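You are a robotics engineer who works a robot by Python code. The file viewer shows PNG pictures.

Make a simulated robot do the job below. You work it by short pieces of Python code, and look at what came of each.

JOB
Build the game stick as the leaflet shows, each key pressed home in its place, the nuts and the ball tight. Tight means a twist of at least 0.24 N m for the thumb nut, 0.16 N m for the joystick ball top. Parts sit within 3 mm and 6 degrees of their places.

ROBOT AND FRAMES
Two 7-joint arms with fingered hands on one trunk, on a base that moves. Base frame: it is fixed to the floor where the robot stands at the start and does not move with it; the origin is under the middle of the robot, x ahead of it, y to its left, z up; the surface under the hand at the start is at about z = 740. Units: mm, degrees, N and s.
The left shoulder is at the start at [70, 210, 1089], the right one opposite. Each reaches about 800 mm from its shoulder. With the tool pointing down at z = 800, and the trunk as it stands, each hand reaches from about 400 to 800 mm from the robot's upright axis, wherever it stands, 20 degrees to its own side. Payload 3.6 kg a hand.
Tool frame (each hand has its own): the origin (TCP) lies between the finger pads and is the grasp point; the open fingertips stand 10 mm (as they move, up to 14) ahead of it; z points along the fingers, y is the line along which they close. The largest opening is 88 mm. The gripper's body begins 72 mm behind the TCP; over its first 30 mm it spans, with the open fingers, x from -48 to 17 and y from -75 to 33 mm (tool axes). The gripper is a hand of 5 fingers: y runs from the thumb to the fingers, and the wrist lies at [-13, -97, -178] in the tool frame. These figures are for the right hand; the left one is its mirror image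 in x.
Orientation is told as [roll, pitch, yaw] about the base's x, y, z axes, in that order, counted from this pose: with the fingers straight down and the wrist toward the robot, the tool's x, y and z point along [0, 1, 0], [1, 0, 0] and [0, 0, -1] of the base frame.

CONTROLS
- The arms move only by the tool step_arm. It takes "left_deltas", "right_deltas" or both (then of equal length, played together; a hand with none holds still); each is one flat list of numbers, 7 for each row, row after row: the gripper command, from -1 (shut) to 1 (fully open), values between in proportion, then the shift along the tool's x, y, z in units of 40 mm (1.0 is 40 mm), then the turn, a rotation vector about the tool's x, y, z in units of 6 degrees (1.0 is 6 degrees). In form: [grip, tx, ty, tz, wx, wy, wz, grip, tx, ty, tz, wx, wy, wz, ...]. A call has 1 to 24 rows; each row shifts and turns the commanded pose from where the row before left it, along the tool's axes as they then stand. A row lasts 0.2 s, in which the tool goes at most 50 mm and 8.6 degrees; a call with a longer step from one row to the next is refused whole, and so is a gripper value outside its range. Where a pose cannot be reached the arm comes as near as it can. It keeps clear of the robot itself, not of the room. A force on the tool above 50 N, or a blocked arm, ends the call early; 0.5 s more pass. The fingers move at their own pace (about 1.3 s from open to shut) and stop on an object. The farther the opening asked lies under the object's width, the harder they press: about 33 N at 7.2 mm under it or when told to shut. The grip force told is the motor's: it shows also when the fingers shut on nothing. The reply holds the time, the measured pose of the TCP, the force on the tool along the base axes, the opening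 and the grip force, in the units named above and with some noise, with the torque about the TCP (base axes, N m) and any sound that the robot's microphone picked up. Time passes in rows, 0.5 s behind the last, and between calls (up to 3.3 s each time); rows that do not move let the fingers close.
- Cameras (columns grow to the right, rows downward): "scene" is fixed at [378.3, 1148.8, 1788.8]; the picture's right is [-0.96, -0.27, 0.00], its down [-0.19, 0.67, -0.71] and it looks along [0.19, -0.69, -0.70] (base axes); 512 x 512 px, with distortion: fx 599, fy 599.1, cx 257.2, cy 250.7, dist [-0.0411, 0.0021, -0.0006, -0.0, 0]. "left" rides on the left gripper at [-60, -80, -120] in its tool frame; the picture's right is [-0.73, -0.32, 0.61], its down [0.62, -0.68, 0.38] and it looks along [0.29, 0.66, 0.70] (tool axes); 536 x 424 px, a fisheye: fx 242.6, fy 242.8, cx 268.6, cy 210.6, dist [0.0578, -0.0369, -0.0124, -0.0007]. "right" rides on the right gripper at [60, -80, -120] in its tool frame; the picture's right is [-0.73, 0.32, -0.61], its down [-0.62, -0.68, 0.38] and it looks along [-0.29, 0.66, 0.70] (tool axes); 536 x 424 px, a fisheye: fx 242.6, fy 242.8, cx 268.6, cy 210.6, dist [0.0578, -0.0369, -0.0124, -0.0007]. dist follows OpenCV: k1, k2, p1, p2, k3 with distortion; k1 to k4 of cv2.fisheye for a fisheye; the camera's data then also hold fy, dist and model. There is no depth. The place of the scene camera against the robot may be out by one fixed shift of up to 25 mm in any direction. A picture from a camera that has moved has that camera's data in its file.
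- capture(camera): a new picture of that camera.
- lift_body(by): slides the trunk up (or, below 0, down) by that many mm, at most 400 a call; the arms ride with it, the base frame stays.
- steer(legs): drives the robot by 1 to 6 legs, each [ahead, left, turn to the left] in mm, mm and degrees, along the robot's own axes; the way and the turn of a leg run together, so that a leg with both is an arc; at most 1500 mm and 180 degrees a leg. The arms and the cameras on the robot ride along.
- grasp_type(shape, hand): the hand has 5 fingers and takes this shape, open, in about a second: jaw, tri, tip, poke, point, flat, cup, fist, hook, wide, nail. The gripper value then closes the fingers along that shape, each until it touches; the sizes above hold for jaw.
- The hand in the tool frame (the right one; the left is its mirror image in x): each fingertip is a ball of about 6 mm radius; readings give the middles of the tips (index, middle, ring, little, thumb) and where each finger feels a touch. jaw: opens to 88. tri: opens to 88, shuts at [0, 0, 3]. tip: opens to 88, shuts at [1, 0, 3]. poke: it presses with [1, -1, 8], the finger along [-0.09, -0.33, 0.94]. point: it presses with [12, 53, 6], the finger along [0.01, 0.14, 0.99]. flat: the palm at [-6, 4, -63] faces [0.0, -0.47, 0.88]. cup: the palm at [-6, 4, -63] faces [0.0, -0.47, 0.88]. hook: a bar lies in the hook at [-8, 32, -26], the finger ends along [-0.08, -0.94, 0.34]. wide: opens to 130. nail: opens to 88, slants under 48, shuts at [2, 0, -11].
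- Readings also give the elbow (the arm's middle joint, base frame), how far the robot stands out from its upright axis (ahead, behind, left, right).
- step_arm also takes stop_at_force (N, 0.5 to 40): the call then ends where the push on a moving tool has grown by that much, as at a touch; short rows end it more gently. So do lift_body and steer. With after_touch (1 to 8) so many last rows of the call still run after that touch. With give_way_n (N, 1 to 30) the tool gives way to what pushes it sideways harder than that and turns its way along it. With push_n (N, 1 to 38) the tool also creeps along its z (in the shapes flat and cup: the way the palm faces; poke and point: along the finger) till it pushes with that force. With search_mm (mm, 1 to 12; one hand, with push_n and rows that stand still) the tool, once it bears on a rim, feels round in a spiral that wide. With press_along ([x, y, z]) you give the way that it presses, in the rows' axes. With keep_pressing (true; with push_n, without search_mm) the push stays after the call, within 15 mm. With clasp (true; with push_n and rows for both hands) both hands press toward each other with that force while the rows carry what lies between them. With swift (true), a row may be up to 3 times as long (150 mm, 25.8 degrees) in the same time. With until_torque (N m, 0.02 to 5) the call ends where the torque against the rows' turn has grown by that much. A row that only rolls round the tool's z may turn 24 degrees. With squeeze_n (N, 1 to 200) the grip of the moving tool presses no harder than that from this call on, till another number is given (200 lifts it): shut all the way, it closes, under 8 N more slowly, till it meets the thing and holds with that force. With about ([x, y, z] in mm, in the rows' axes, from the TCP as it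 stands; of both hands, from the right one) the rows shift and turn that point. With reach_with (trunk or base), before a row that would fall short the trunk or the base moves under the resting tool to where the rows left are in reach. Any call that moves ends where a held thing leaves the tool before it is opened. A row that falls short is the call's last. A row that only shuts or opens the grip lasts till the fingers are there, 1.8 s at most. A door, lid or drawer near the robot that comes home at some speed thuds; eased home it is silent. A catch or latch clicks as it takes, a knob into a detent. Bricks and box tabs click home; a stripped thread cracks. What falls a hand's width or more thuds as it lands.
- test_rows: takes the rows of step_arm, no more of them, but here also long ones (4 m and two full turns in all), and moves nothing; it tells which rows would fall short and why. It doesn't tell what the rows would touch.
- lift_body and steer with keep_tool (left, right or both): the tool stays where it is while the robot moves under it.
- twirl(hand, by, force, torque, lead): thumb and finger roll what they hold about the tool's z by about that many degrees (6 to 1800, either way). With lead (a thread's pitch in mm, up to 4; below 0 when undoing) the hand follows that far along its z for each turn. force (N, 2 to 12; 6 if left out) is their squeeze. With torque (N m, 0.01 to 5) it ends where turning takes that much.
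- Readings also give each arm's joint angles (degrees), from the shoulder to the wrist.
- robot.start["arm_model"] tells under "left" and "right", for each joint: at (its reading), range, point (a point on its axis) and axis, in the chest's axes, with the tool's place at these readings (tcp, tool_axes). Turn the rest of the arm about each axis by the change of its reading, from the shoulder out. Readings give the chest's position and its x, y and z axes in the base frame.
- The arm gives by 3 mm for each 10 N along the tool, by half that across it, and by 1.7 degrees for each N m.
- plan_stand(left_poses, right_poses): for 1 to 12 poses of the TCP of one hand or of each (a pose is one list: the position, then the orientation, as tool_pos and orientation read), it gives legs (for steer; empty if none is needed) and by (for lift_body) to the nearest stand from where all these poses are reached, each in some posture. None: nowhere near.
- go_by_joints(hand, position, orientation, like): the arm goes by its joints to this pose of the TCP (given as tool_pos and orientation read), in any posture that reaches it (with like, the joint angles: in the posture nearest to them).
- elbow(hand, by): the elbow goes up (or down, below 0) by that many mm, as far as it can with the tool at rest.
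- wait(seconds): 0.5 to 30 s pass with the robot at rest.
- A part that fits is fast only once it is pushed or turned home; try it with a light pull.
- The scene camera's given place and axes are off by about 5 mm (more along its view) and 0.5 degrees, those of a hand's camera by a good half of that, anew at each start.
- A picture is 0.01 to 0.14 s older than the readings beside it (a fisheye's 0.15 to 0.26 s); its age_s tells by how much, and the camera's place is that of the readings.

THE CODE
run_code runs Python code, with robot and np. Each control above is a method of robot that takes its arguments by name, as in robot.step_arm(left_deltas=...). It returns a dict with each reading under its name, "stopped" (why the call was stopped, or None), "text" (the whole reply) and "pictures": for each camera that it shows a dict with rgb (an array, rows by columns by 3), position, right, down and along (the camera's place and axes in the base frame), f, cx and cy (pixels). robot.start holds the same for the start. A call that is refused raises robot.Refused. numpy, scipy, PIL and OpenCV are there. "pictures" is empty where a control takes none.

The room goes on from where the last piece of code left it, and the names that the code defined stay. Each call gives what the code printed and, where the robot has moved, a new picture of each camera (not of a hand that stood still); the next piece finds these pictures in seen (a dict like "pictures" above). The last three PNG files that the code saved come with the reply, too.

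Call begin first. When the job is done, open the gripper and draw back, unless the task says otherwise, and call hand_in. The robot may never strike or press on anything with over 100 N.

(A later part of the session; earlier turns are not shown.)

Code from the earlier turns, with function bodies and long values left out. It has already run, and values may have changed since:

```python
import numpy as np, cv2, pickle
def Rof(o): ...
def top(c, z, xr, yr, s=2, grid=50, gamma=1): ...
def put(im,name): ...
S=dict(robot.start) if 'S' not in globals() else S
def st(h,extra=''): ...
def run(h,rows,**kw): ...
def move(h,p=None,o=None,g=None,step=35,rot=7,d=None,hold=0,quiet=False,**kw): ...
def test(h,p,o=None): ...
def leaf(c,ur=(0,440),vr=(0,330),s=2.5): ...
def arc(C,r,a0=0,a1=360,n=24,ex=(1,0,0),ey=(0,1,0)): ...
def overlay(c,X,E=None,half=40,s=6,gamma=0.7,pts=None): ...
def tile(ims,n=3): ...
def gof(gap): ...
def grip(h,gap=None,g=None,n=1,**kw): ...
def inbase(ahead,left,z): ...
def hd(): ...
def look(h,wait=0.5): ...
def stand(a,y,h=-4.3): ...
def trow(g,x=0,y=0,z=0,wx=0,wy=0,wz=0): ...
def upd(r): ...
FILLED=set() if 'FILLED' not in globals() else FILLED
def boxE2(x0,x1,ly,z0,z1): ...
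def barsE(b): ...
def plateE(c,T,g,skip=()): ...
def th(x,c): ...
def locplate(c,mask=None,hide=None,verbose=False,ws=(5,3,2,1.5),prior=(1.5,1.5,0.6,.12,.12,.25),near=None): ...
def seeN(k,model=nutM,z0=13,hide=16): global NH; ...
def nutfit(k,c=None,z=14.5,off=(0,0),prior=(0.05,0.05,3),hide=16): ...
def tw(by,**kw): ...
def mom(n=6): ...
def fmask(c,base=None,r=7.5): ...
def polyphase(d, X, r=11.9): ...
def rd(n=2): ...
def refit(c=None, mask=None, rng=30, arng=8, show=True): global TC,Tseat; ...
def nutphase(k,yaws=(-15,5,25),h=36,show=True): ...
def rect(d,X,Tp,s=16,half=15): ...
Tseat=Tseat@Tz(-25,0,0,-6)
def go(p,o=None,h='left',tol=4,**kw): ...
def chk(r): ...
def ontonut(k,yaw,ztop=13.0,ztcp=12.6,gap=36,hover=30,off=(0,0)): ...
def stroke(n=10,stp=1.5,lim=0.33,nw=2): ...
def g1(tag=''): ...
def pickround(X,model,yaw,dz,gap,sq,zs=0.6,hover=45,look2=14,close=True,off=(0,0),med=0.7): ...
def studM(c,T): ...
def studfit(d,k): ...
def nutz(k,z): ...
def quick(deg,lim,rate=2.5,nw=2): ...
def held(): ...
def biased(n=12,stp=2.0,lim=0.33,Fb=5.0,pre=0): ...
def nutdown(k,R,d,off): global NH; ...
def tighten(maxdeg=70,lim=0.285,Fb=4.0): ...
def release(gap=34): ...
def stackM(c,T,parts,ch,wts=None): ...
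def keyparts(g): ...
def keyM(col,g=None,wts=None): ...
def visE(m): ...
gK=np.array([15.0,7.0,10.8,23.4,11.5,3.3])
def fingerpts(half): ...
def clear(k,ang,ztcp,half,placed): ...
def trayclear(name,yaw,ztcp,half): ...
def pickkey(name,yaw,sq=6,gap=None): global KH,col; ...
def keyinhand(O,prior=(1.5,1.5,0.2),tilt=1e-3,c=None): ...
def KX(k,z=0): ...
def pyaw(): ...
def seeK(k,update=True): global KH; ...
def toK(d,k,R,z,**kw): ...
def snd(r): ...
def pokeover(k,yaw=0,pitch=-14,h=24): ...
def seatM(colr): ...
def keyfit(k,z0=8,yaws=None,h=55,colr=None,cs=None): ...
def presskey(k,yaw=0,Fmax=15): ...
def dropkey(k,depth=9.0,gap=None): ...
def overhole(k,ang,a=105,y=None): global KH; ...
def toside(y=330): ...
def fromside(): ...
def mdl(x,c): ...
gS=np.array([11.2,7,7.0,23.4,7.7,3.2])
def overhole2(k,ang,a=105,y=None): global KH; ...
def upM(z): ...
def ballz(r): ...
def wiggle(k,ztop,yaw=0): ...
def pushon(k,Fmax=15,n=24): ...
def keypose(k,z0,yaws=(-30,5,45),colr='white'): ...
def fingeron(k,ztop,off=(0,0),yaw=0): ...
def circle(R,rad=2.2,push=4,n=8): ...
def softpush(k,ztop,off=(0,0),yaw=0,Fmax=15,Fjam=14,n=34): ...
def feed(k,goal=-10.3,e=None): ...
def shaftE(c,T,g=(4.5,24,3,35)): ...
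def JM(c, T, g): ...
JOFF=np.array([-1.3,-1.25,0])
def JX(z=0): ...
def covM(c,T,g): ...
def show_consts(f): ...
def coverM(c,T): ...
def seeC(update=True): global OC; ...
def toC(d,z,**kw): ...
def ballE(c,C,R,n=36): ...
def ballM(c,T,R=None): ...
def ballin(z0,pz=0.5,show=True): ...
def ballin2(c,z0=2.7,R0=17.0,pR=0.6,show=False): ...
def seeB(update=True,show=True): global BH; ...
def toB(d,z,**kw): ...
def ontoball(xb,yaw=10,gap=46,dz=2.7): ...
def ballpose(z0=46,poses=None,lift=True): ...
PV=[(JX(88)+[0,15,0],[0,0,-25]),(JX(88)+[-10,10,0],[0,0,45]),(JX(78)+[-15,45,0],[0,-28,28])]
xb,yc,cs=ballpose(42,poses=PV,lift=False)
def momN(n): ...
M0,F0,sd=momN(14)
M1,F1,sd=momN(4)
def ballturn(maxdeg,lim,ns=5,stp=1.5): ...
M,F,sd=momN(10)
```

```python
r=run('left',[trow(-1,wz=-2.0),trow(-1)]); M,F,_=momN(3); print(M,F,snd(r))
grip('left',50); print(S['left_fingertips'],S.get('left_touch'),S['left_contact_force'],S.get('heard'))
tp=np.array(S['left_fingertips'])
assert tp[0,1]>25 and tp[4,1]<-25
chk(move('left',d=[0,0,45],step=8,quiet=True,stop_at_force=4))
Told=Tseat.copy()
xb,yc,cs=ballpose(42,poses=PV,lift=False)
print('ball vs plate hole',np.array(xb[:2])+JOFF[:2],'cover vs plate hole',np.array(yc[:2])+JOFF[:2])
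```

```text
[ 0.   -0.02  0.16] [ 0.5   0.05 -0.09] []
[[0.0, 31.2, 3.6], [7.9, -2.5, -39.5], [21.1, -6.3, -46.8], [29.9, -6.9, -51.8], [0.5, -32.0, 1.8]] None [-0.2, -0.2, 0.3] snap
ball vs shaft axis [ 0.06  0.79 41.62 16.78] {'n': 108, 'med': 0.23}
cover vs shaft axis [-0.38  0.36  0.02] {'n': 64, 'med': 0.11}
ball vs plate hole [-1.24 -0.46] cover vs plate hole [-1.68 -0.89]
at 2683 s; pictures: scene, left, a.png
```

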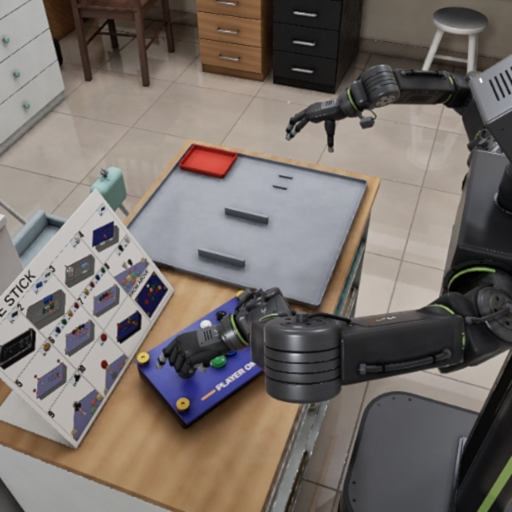

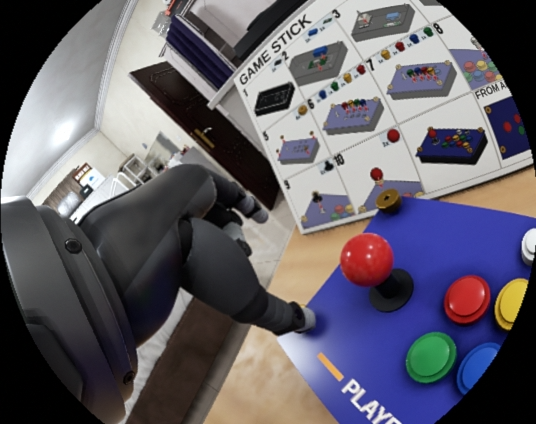

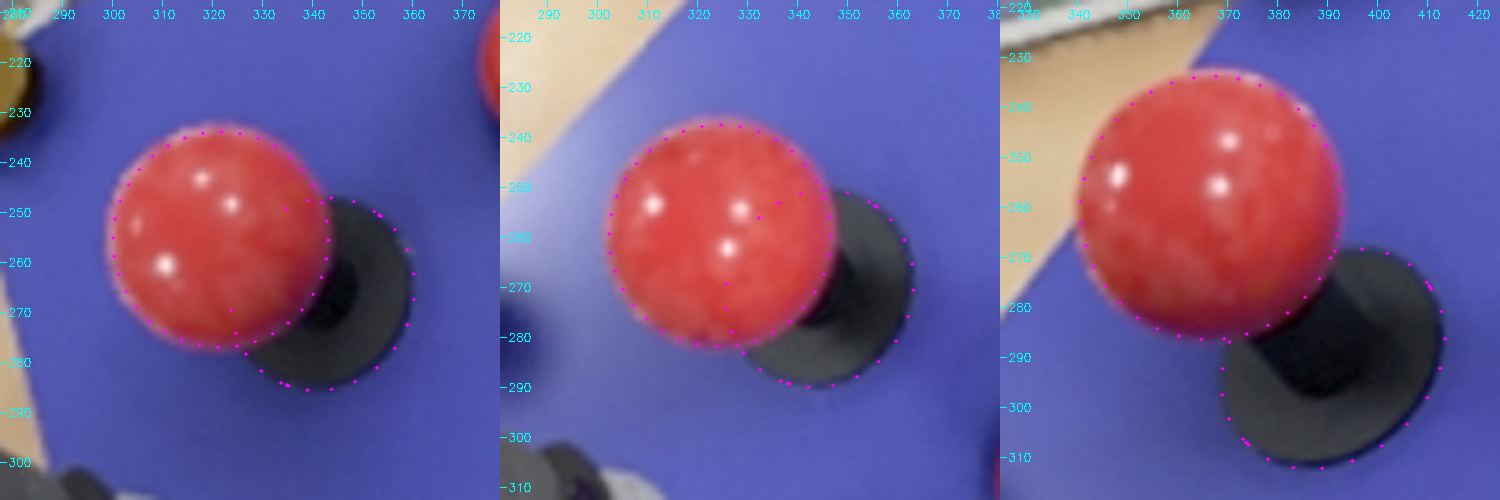

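```python
print(FILLED)
move('left',d=[0,0,25],quiet=True)
ctr=Tseat[:3,3]
csF=[]
for p,o in [([660,530,890],[0,0,-20]),([650,520,890],[0,0,20]),([630,510,885],[0,-20,35])]:
    go(p,o,g=gof(80),hold=1,tol=12); c=look('left')
    csF.append(locplate(c,fmask(c),[(JX(z),r_) for z,r_ in ((0,22),(15,12),(25,10),(42,21))]))
    print(np.round(csF[-1]['T'][:3,3]-c['T'][:3,3],1))
for k,col in (FILLED.items() if isinstance(FILLED,dict) else []):
    try: keyfit(k,8,cs=csF,colr=col)
    except Exception as e: print(k,'err',e)
put(top(csF[0],803,(530,810),(330,650),s=3,grid=1000),'b.png')
```

```text
{'b3', 't1', 'cFR', 'cBR', 't4', 't3', 'b1', 's1', 'b2', 's2', 't2', 'cBL', 'b4', 'cFL'}
[-0.2 -0.2  0. ]
[-0.1  0.8  0. ]
[-0.7  1.8  0.2]
at 2691 s; pictures: scene, left, b.png
```

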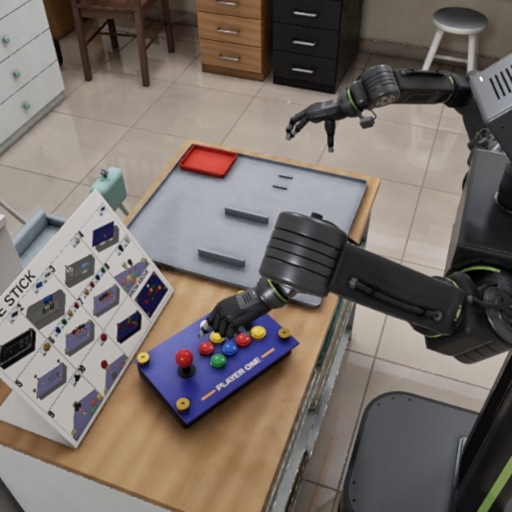

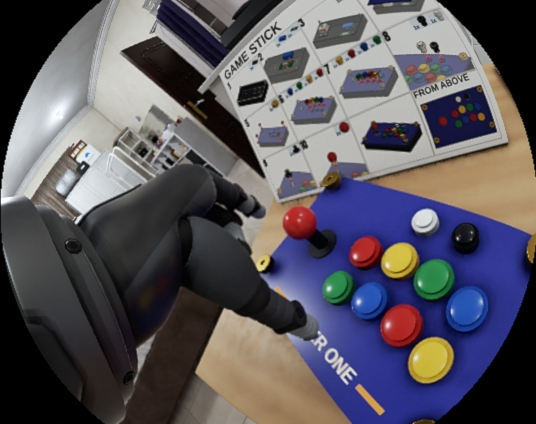

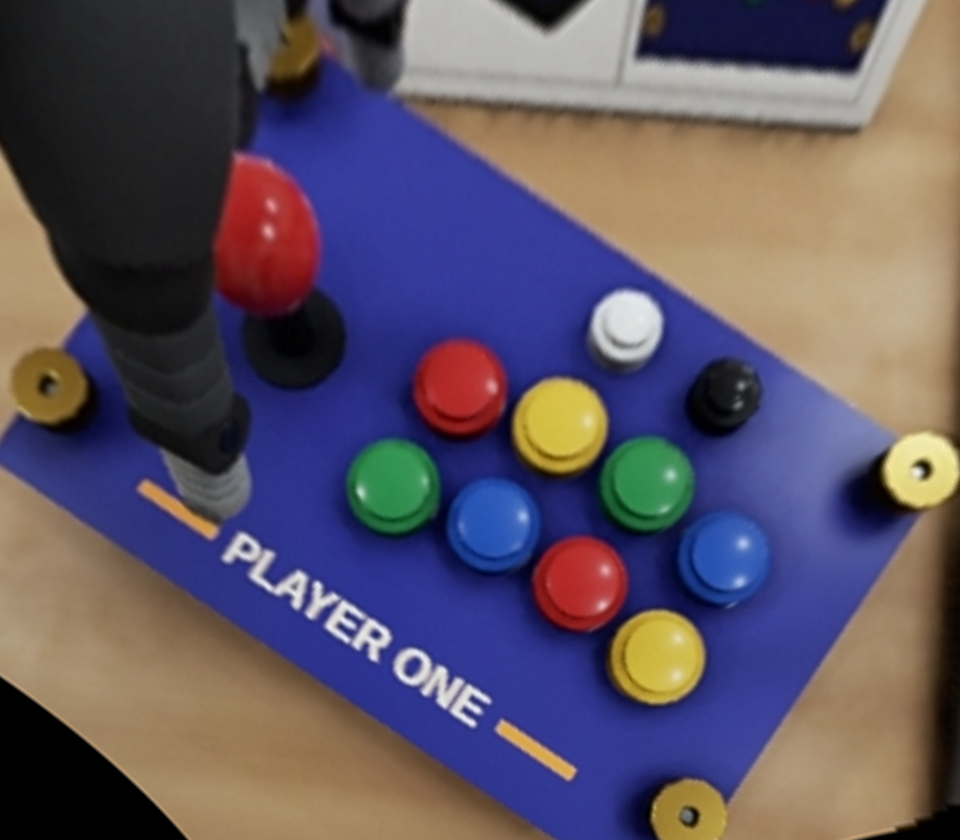

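```python
cols={'t1':'red','t2':'yellow','t3':'green','t4':'blue','b1':'green','b2':'blue','b3':'red','b4':'yellow','s1':'white','s2':'black'}
for k,col in cols.items():
    try: keyfit(k,8,cs=csF,colr=col)
    except Exception as e: print(k,'err',e)
put(leaf(csF[2]),'b.png')
st('left'); print(S['left_joint angles'],S['left_elbow'])
```

```text
t1 collar top [0.02 0.   8.66] {'n': 84, 'med': 0.22}
t2 collar top [0.14 0.15 6.57] {'n': 88, 'med': 0.28}
t3 collar top [ 0.21 -0.51 10.7 ] {'n': 86, 'med': 0.27}
t4 collar top [ 0.21 -0.1   9.37] {'n': 86, 'med': 0.26}
b1 collar top [-0.13  0.1   7.73] {'n': 85, 'med': 0.24}
b2 collar top [-0.14  0.08 10.22] {'n': 81, 'med': 0.24}
b3 collar top [-0.49 -0.46  9.77] {'n': 88, 'med': 0.34}
b4 collar top [-0.32 -0.59  7.14] {'n': 84, 'med': 0.31}
s1 collar top [ 0.21 -0.13  8.33] {'n': 75, 'med': 0.24}
s2 collar top [ 0.2  -0.24  7.42] {'n': 90, 'med': 0.27}
 left t 2690.6 p [632.6, 508.1, 885.7] o [0.4, -18.3, 33.8] F [-0.5, 0.4, -0.6] M [0.04, -0.04, 0.01] gap 79.2 gf 0.1 stop: None
    | left_mean force: [-0.24, 0.3, 0.17]
    | right_mean force: [0.02, 0.08, 0.18]
    | stops so far: 1
[127.4, 22.0, -146.3, 129.1, 55.0, -81.4, 147.2] [471.0, 627.7, 1245.5]
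at 2691 s; pictures: a.png, b.png
```

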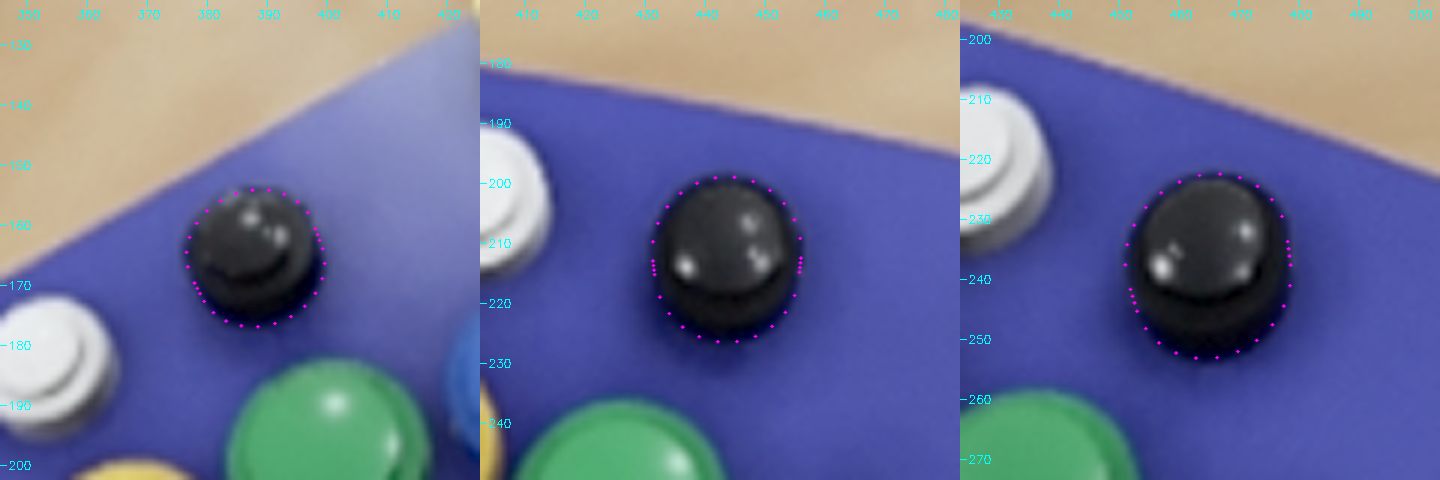

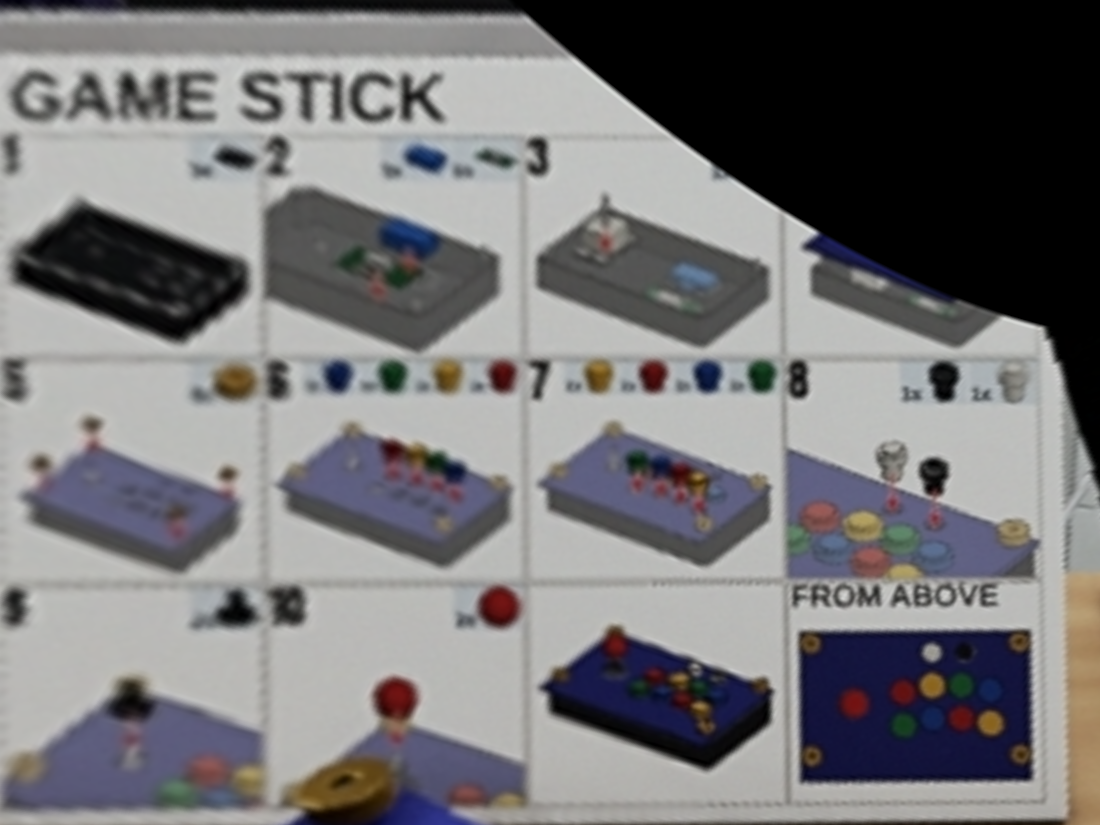

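```python
go([620,510,950],[0,-10,15],g=gof(80),tol=12)
stand(-20,300)
print(S['robot x, y, heading'],S['stopped'])
csL=[]
for p,o in [([560,560,865],[0,-45,-10]),([545,520,865],[0,-45,10]),([600,620,865],[0,-45,-35])]:
    t=str(test('left',p,o)); print(t[:120].split('\n')[0])
    if 'every row' not in t[:21]: continue
    go(p,o,g=gof(80),hold=1,tol=12,step=25,stop_at_force=5); c=look('left')
    csL.append(locplate(c,fmask(c),[(JX(z),r_) for z,r_ in ((0,22),(15,12),(25,10),(42,21))]+[(KX(k,8),17) for k in cols]))
ims=[]
for d in csL:
    pts=np.vstack([arc(KX(k,8),15.5 if k[0]!='s' else 12,n=20) for k in cols])
    ims.append(overlay(d,KX('t3',0),None,half=85,s=5))
put(tile(ims,n=2),'b.png')
for k,col in cols.items():
    try: keyfit(k,8,cs=csL,colr=col)
    except Exception as e: print(k,'err',e)
```

```text
base [2.3, 302.5, -4.0]
[2.3, 302.5, -4.0] None
every row is in reach
every row is in reach
every row is in reach
t1 collar top [ 0.31 -0.05  6.72] {'n': 75, 'med': 0.2}
t2 collar top [ 0.1  -0.02  6.83] {'n': 77, 'med': 0.23}
t3 collar top [ 0.17 -0.17  6.41] {'n': 67, 'med': 0.25}
t4 collar top [ 0.23 -0.12  6.63] {'n': 68, 'med': 0.27}
b1 collar top [0.17 0.11 6.61] {'n': 94, 'med': 0.2}
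b2 collar top [-0.08  0.06 10.78] {'n': 44, 'med': 0.29}
b3 collar top [0.36 0.15 6.52] {'n': 92, 'med': 0.28}
b4 collar top [ 0.49 -0.09  6.63] {'n': 94, 'med': 0.29}
s1 collar top [ 0.25 -0.14  8.87] {'n': 80, 'med': 0.29}
s2 collar top [ 0.45 -0.46  7.61] {'n': 91, 'med': 0.25}
at 2711 s; pictures: scene, right, left, b.png, a.png
```

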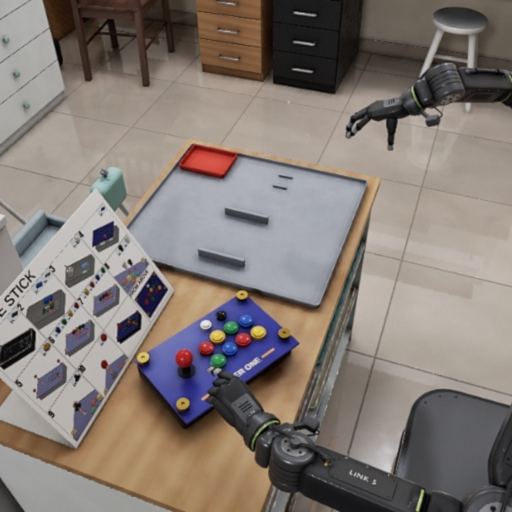

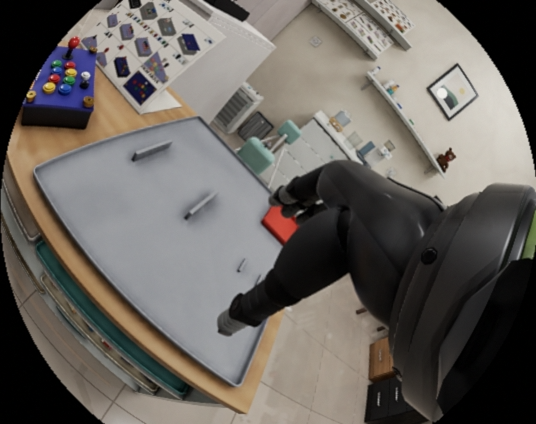

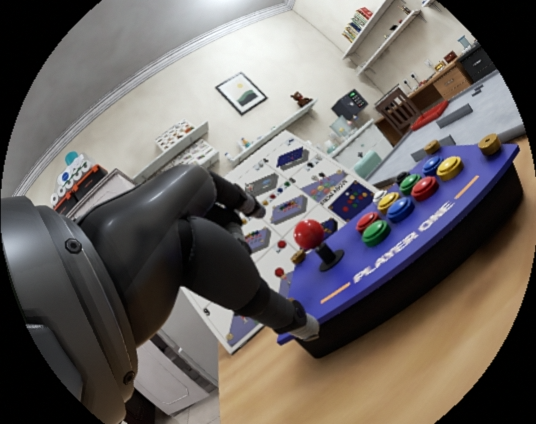

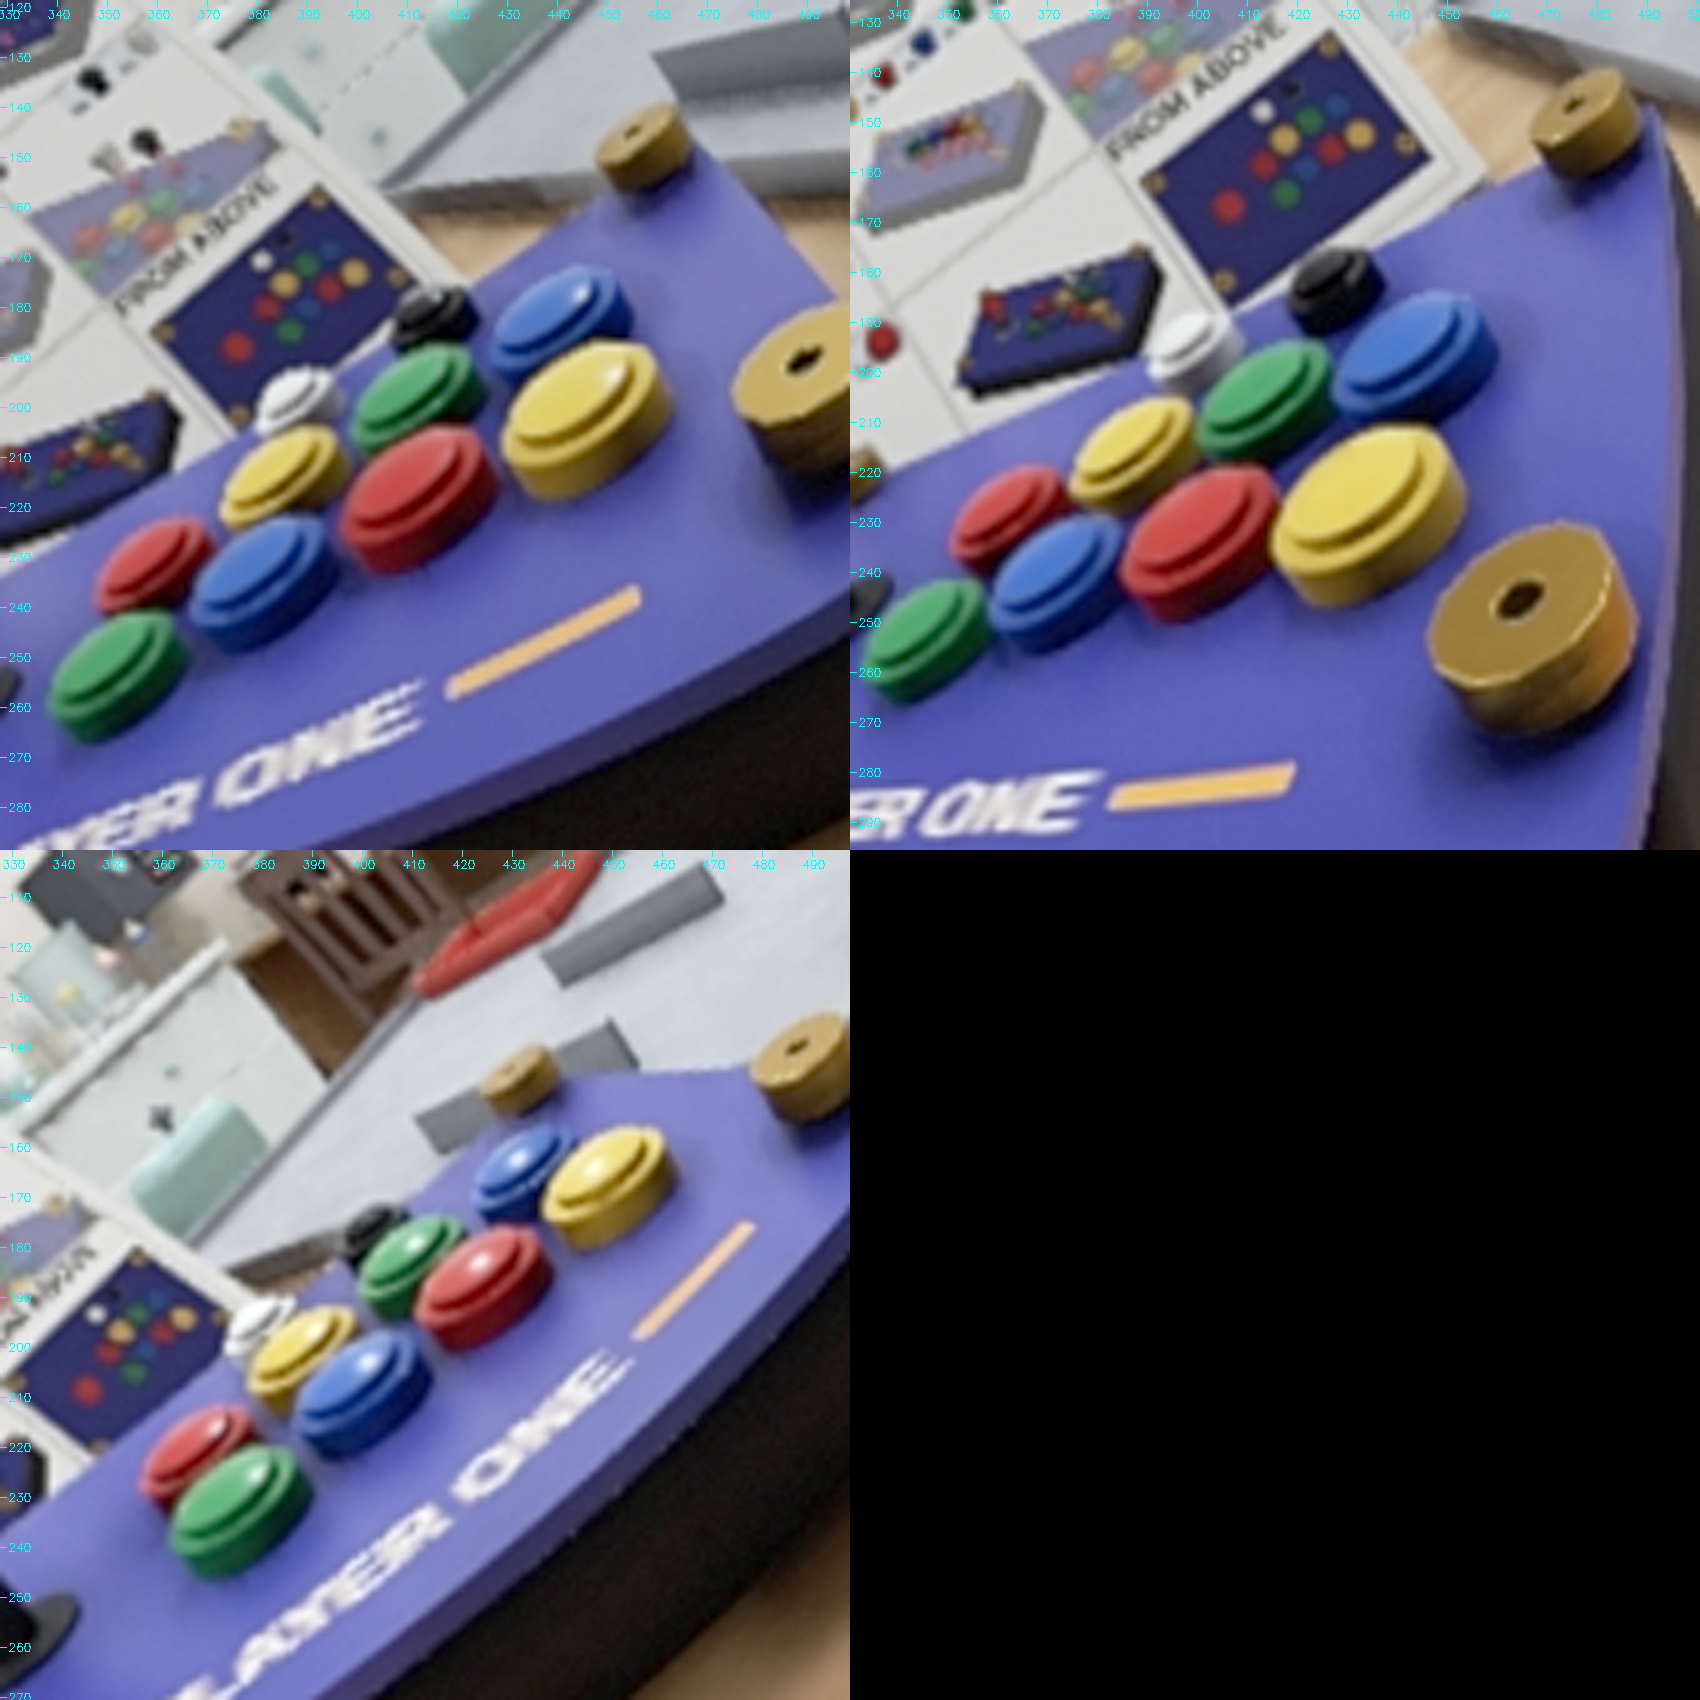

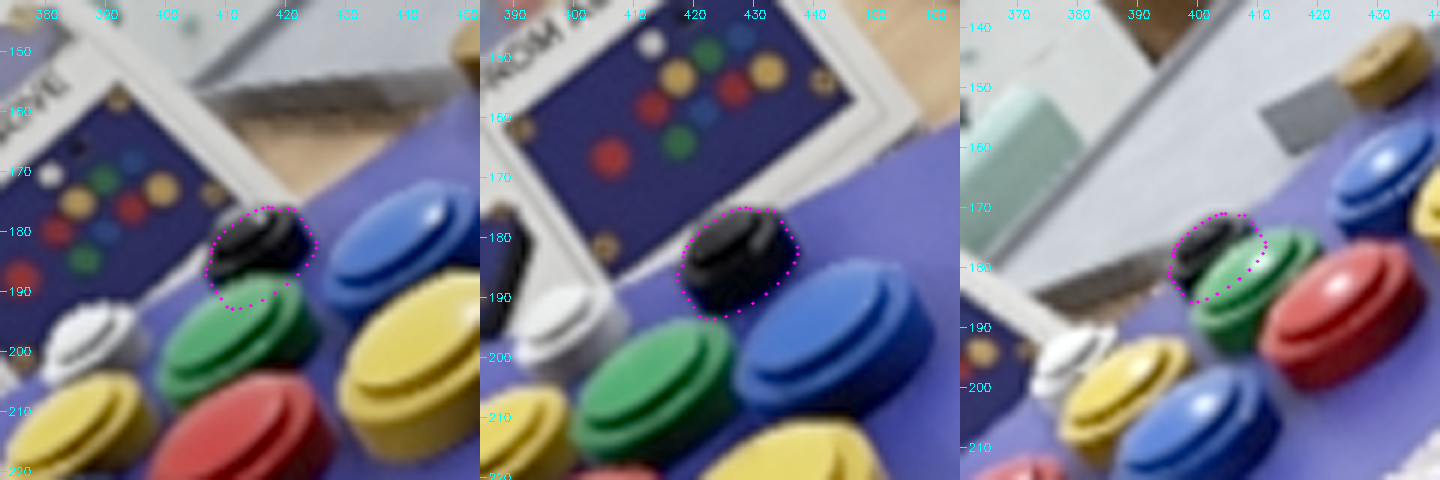

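```python
print(gK,gS)
def outl(k,z):
    g=gS if k[0]=='s' else gK
    return np.vstack([arc(KX(k,z),g[0],n=28),arc(KX(k,z+g[5]),g[4],n=24)])
ims=[]
for d in (csL[0],csL[2]):
    for k in ('b1','b2','b3'):
        ims.append(overlay(d,KX(k,6),None,half=22,s=12,pts=outl(k,6.6)[:,0]))
put(tile(ims,n=3),'a.png')
ims=[]
for d in (csL[0],csL[1]):
    for k in ('s1','s2','t4'):
        ims.append(overlay(d,KX(k,6),None,half=18,s=14,pts=outl(k,6.6)[:,0]))
put(tile(ims,n=3),'b.png')
```

```text
[15.   7.  10.8 23.4 11.5  3.3] [11.2  7.   7.  23.4  7.7  3.2]
at 2711 s; pictures: a.png, b.png
```

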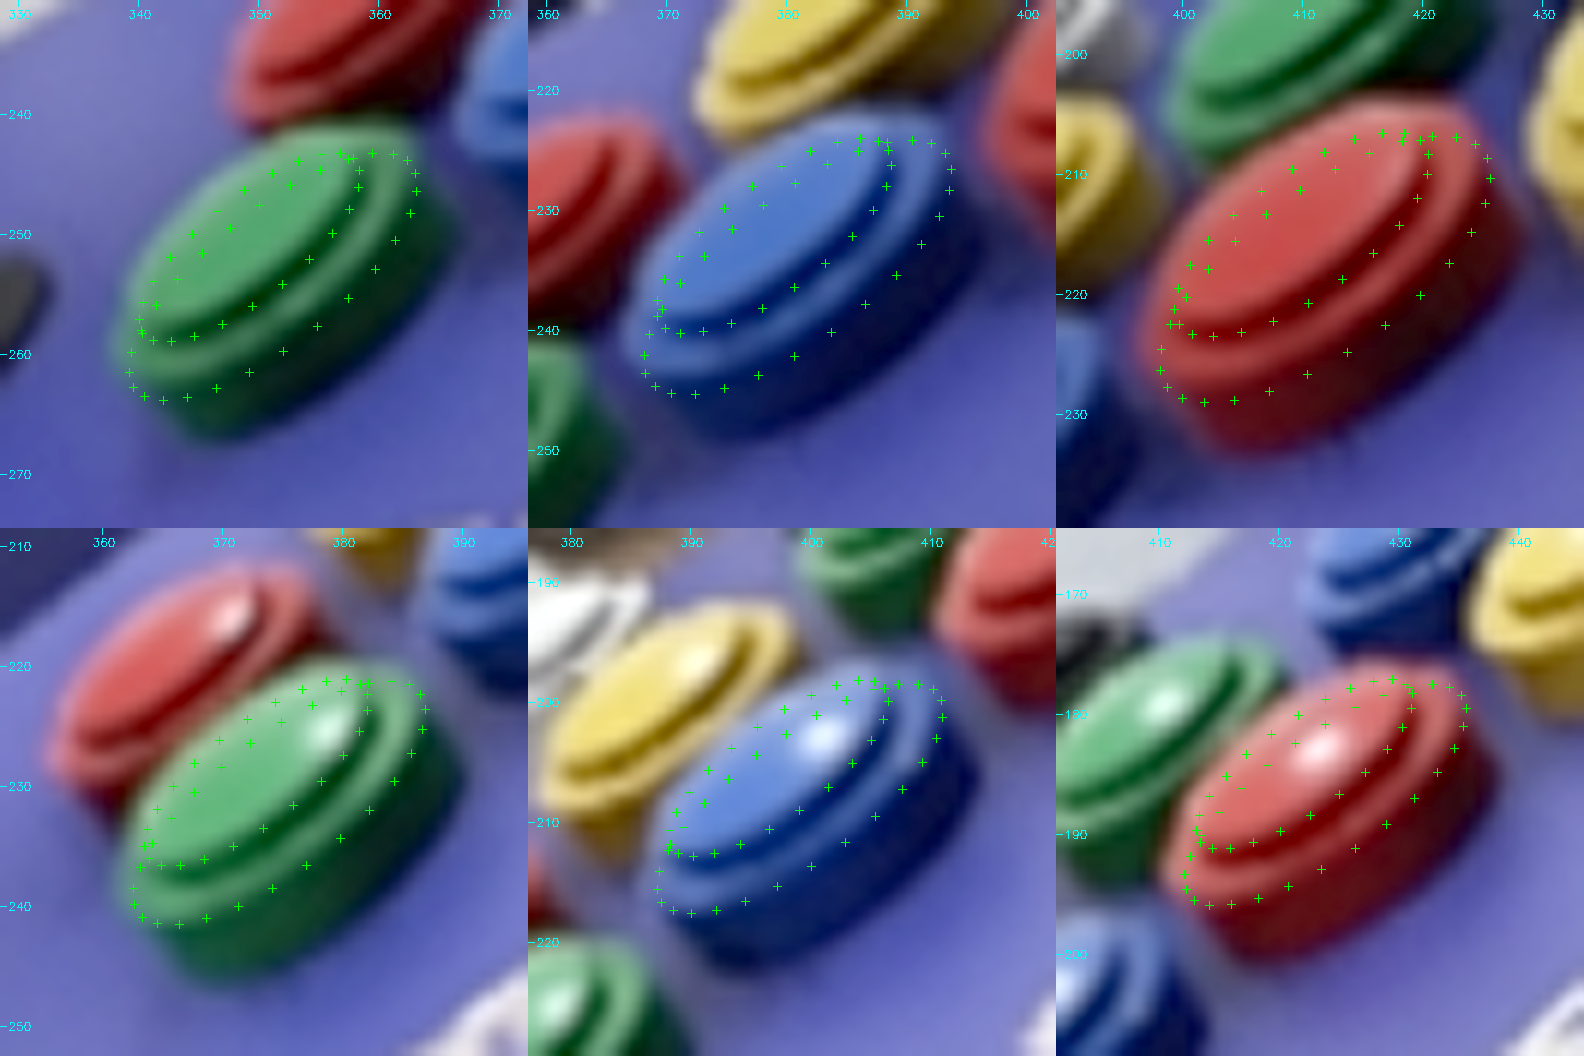

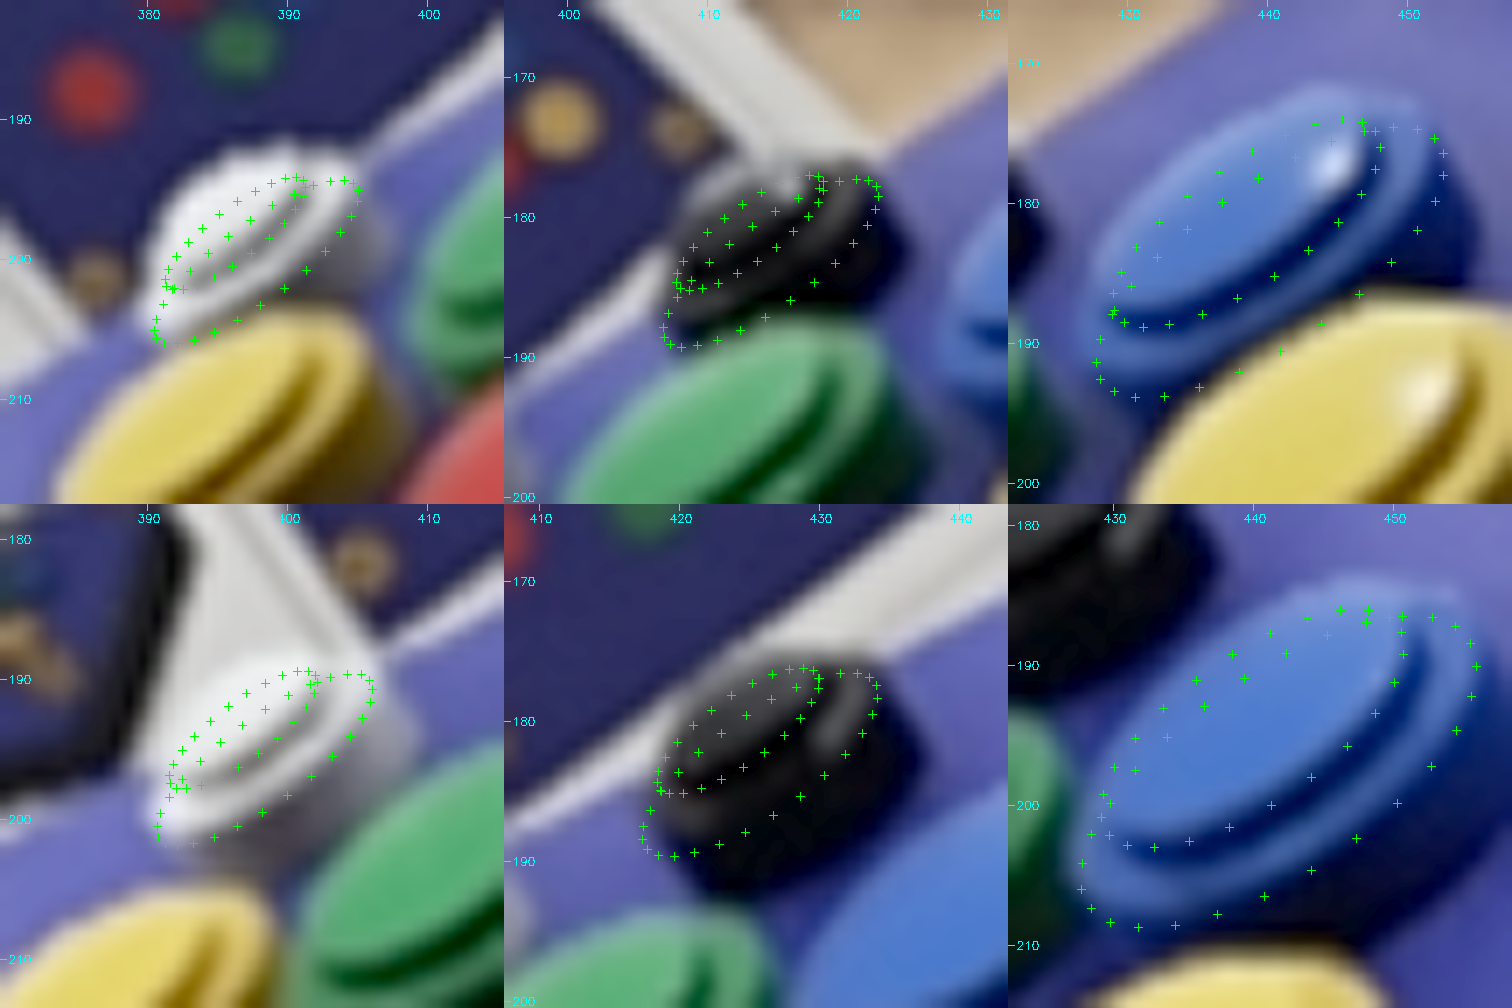

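```python
move('left',d=[-20,0,90],quiet=True)
go(inbase(480,230,1000),[0,-20,hd()-5],g=1,step=25,tol=15)
grip('left',g=1,squeeze_n=200)
upd(robot.wait(seconds=3))
c=look('left')
st('left'); st('right'); print(S['robot x, y, heading'],S['stops so far'])
sc=robot.capture(camera='scene')['pictures']['scene']
from PIL import Image
Image.fromarray(sc['rgb']).crop((90,250,330,450)).resize((960,800),Image.LANCZOS).save('a.png')
```

```text
left t 2717.8 p [495.6, 498.3, 999.5] o [0.0, -20.4, -9.0] F [0.9, -0.2, -0.5] M [0.03, -0.03, -0.01] gap 87.9 gf 0.0 stop: None
    | left_mean force: [-0.02, 0.2, 0.0]
    | right_mean force: [-0.19, -0.16, -0.13]
    | stops so far: 1
 right t 2717.8 p [450.2, -16.4, 1000.8] o [0.0, -14.8, 5.9] F [-1.2, 0.5, 1.1] M [0.02, 0.0, -0.03] gap 87.6 gf 0.1 stop: None
    | left_mean force: [-0.02, 0.2, 0.0]
    | right_mean force: [-0.19, -0.16, -0.13]
    | stops so far: 1
[2.3, 302.5, -4.0] 1
at 2718 s; pictures: scene, left, a.png
```

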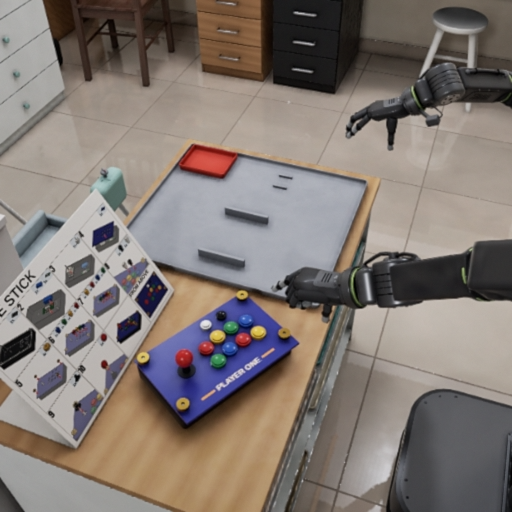

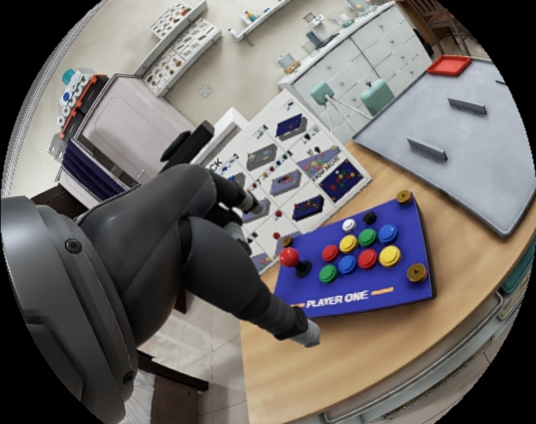

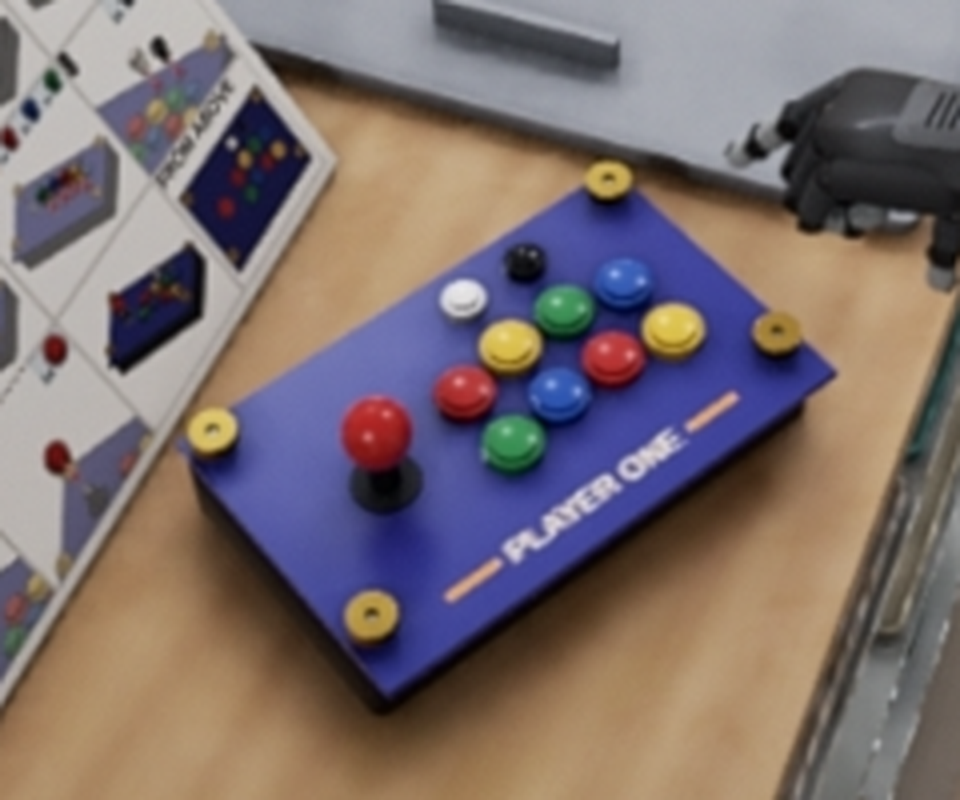

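Request:
hand_in()

```text
Handed in.
```

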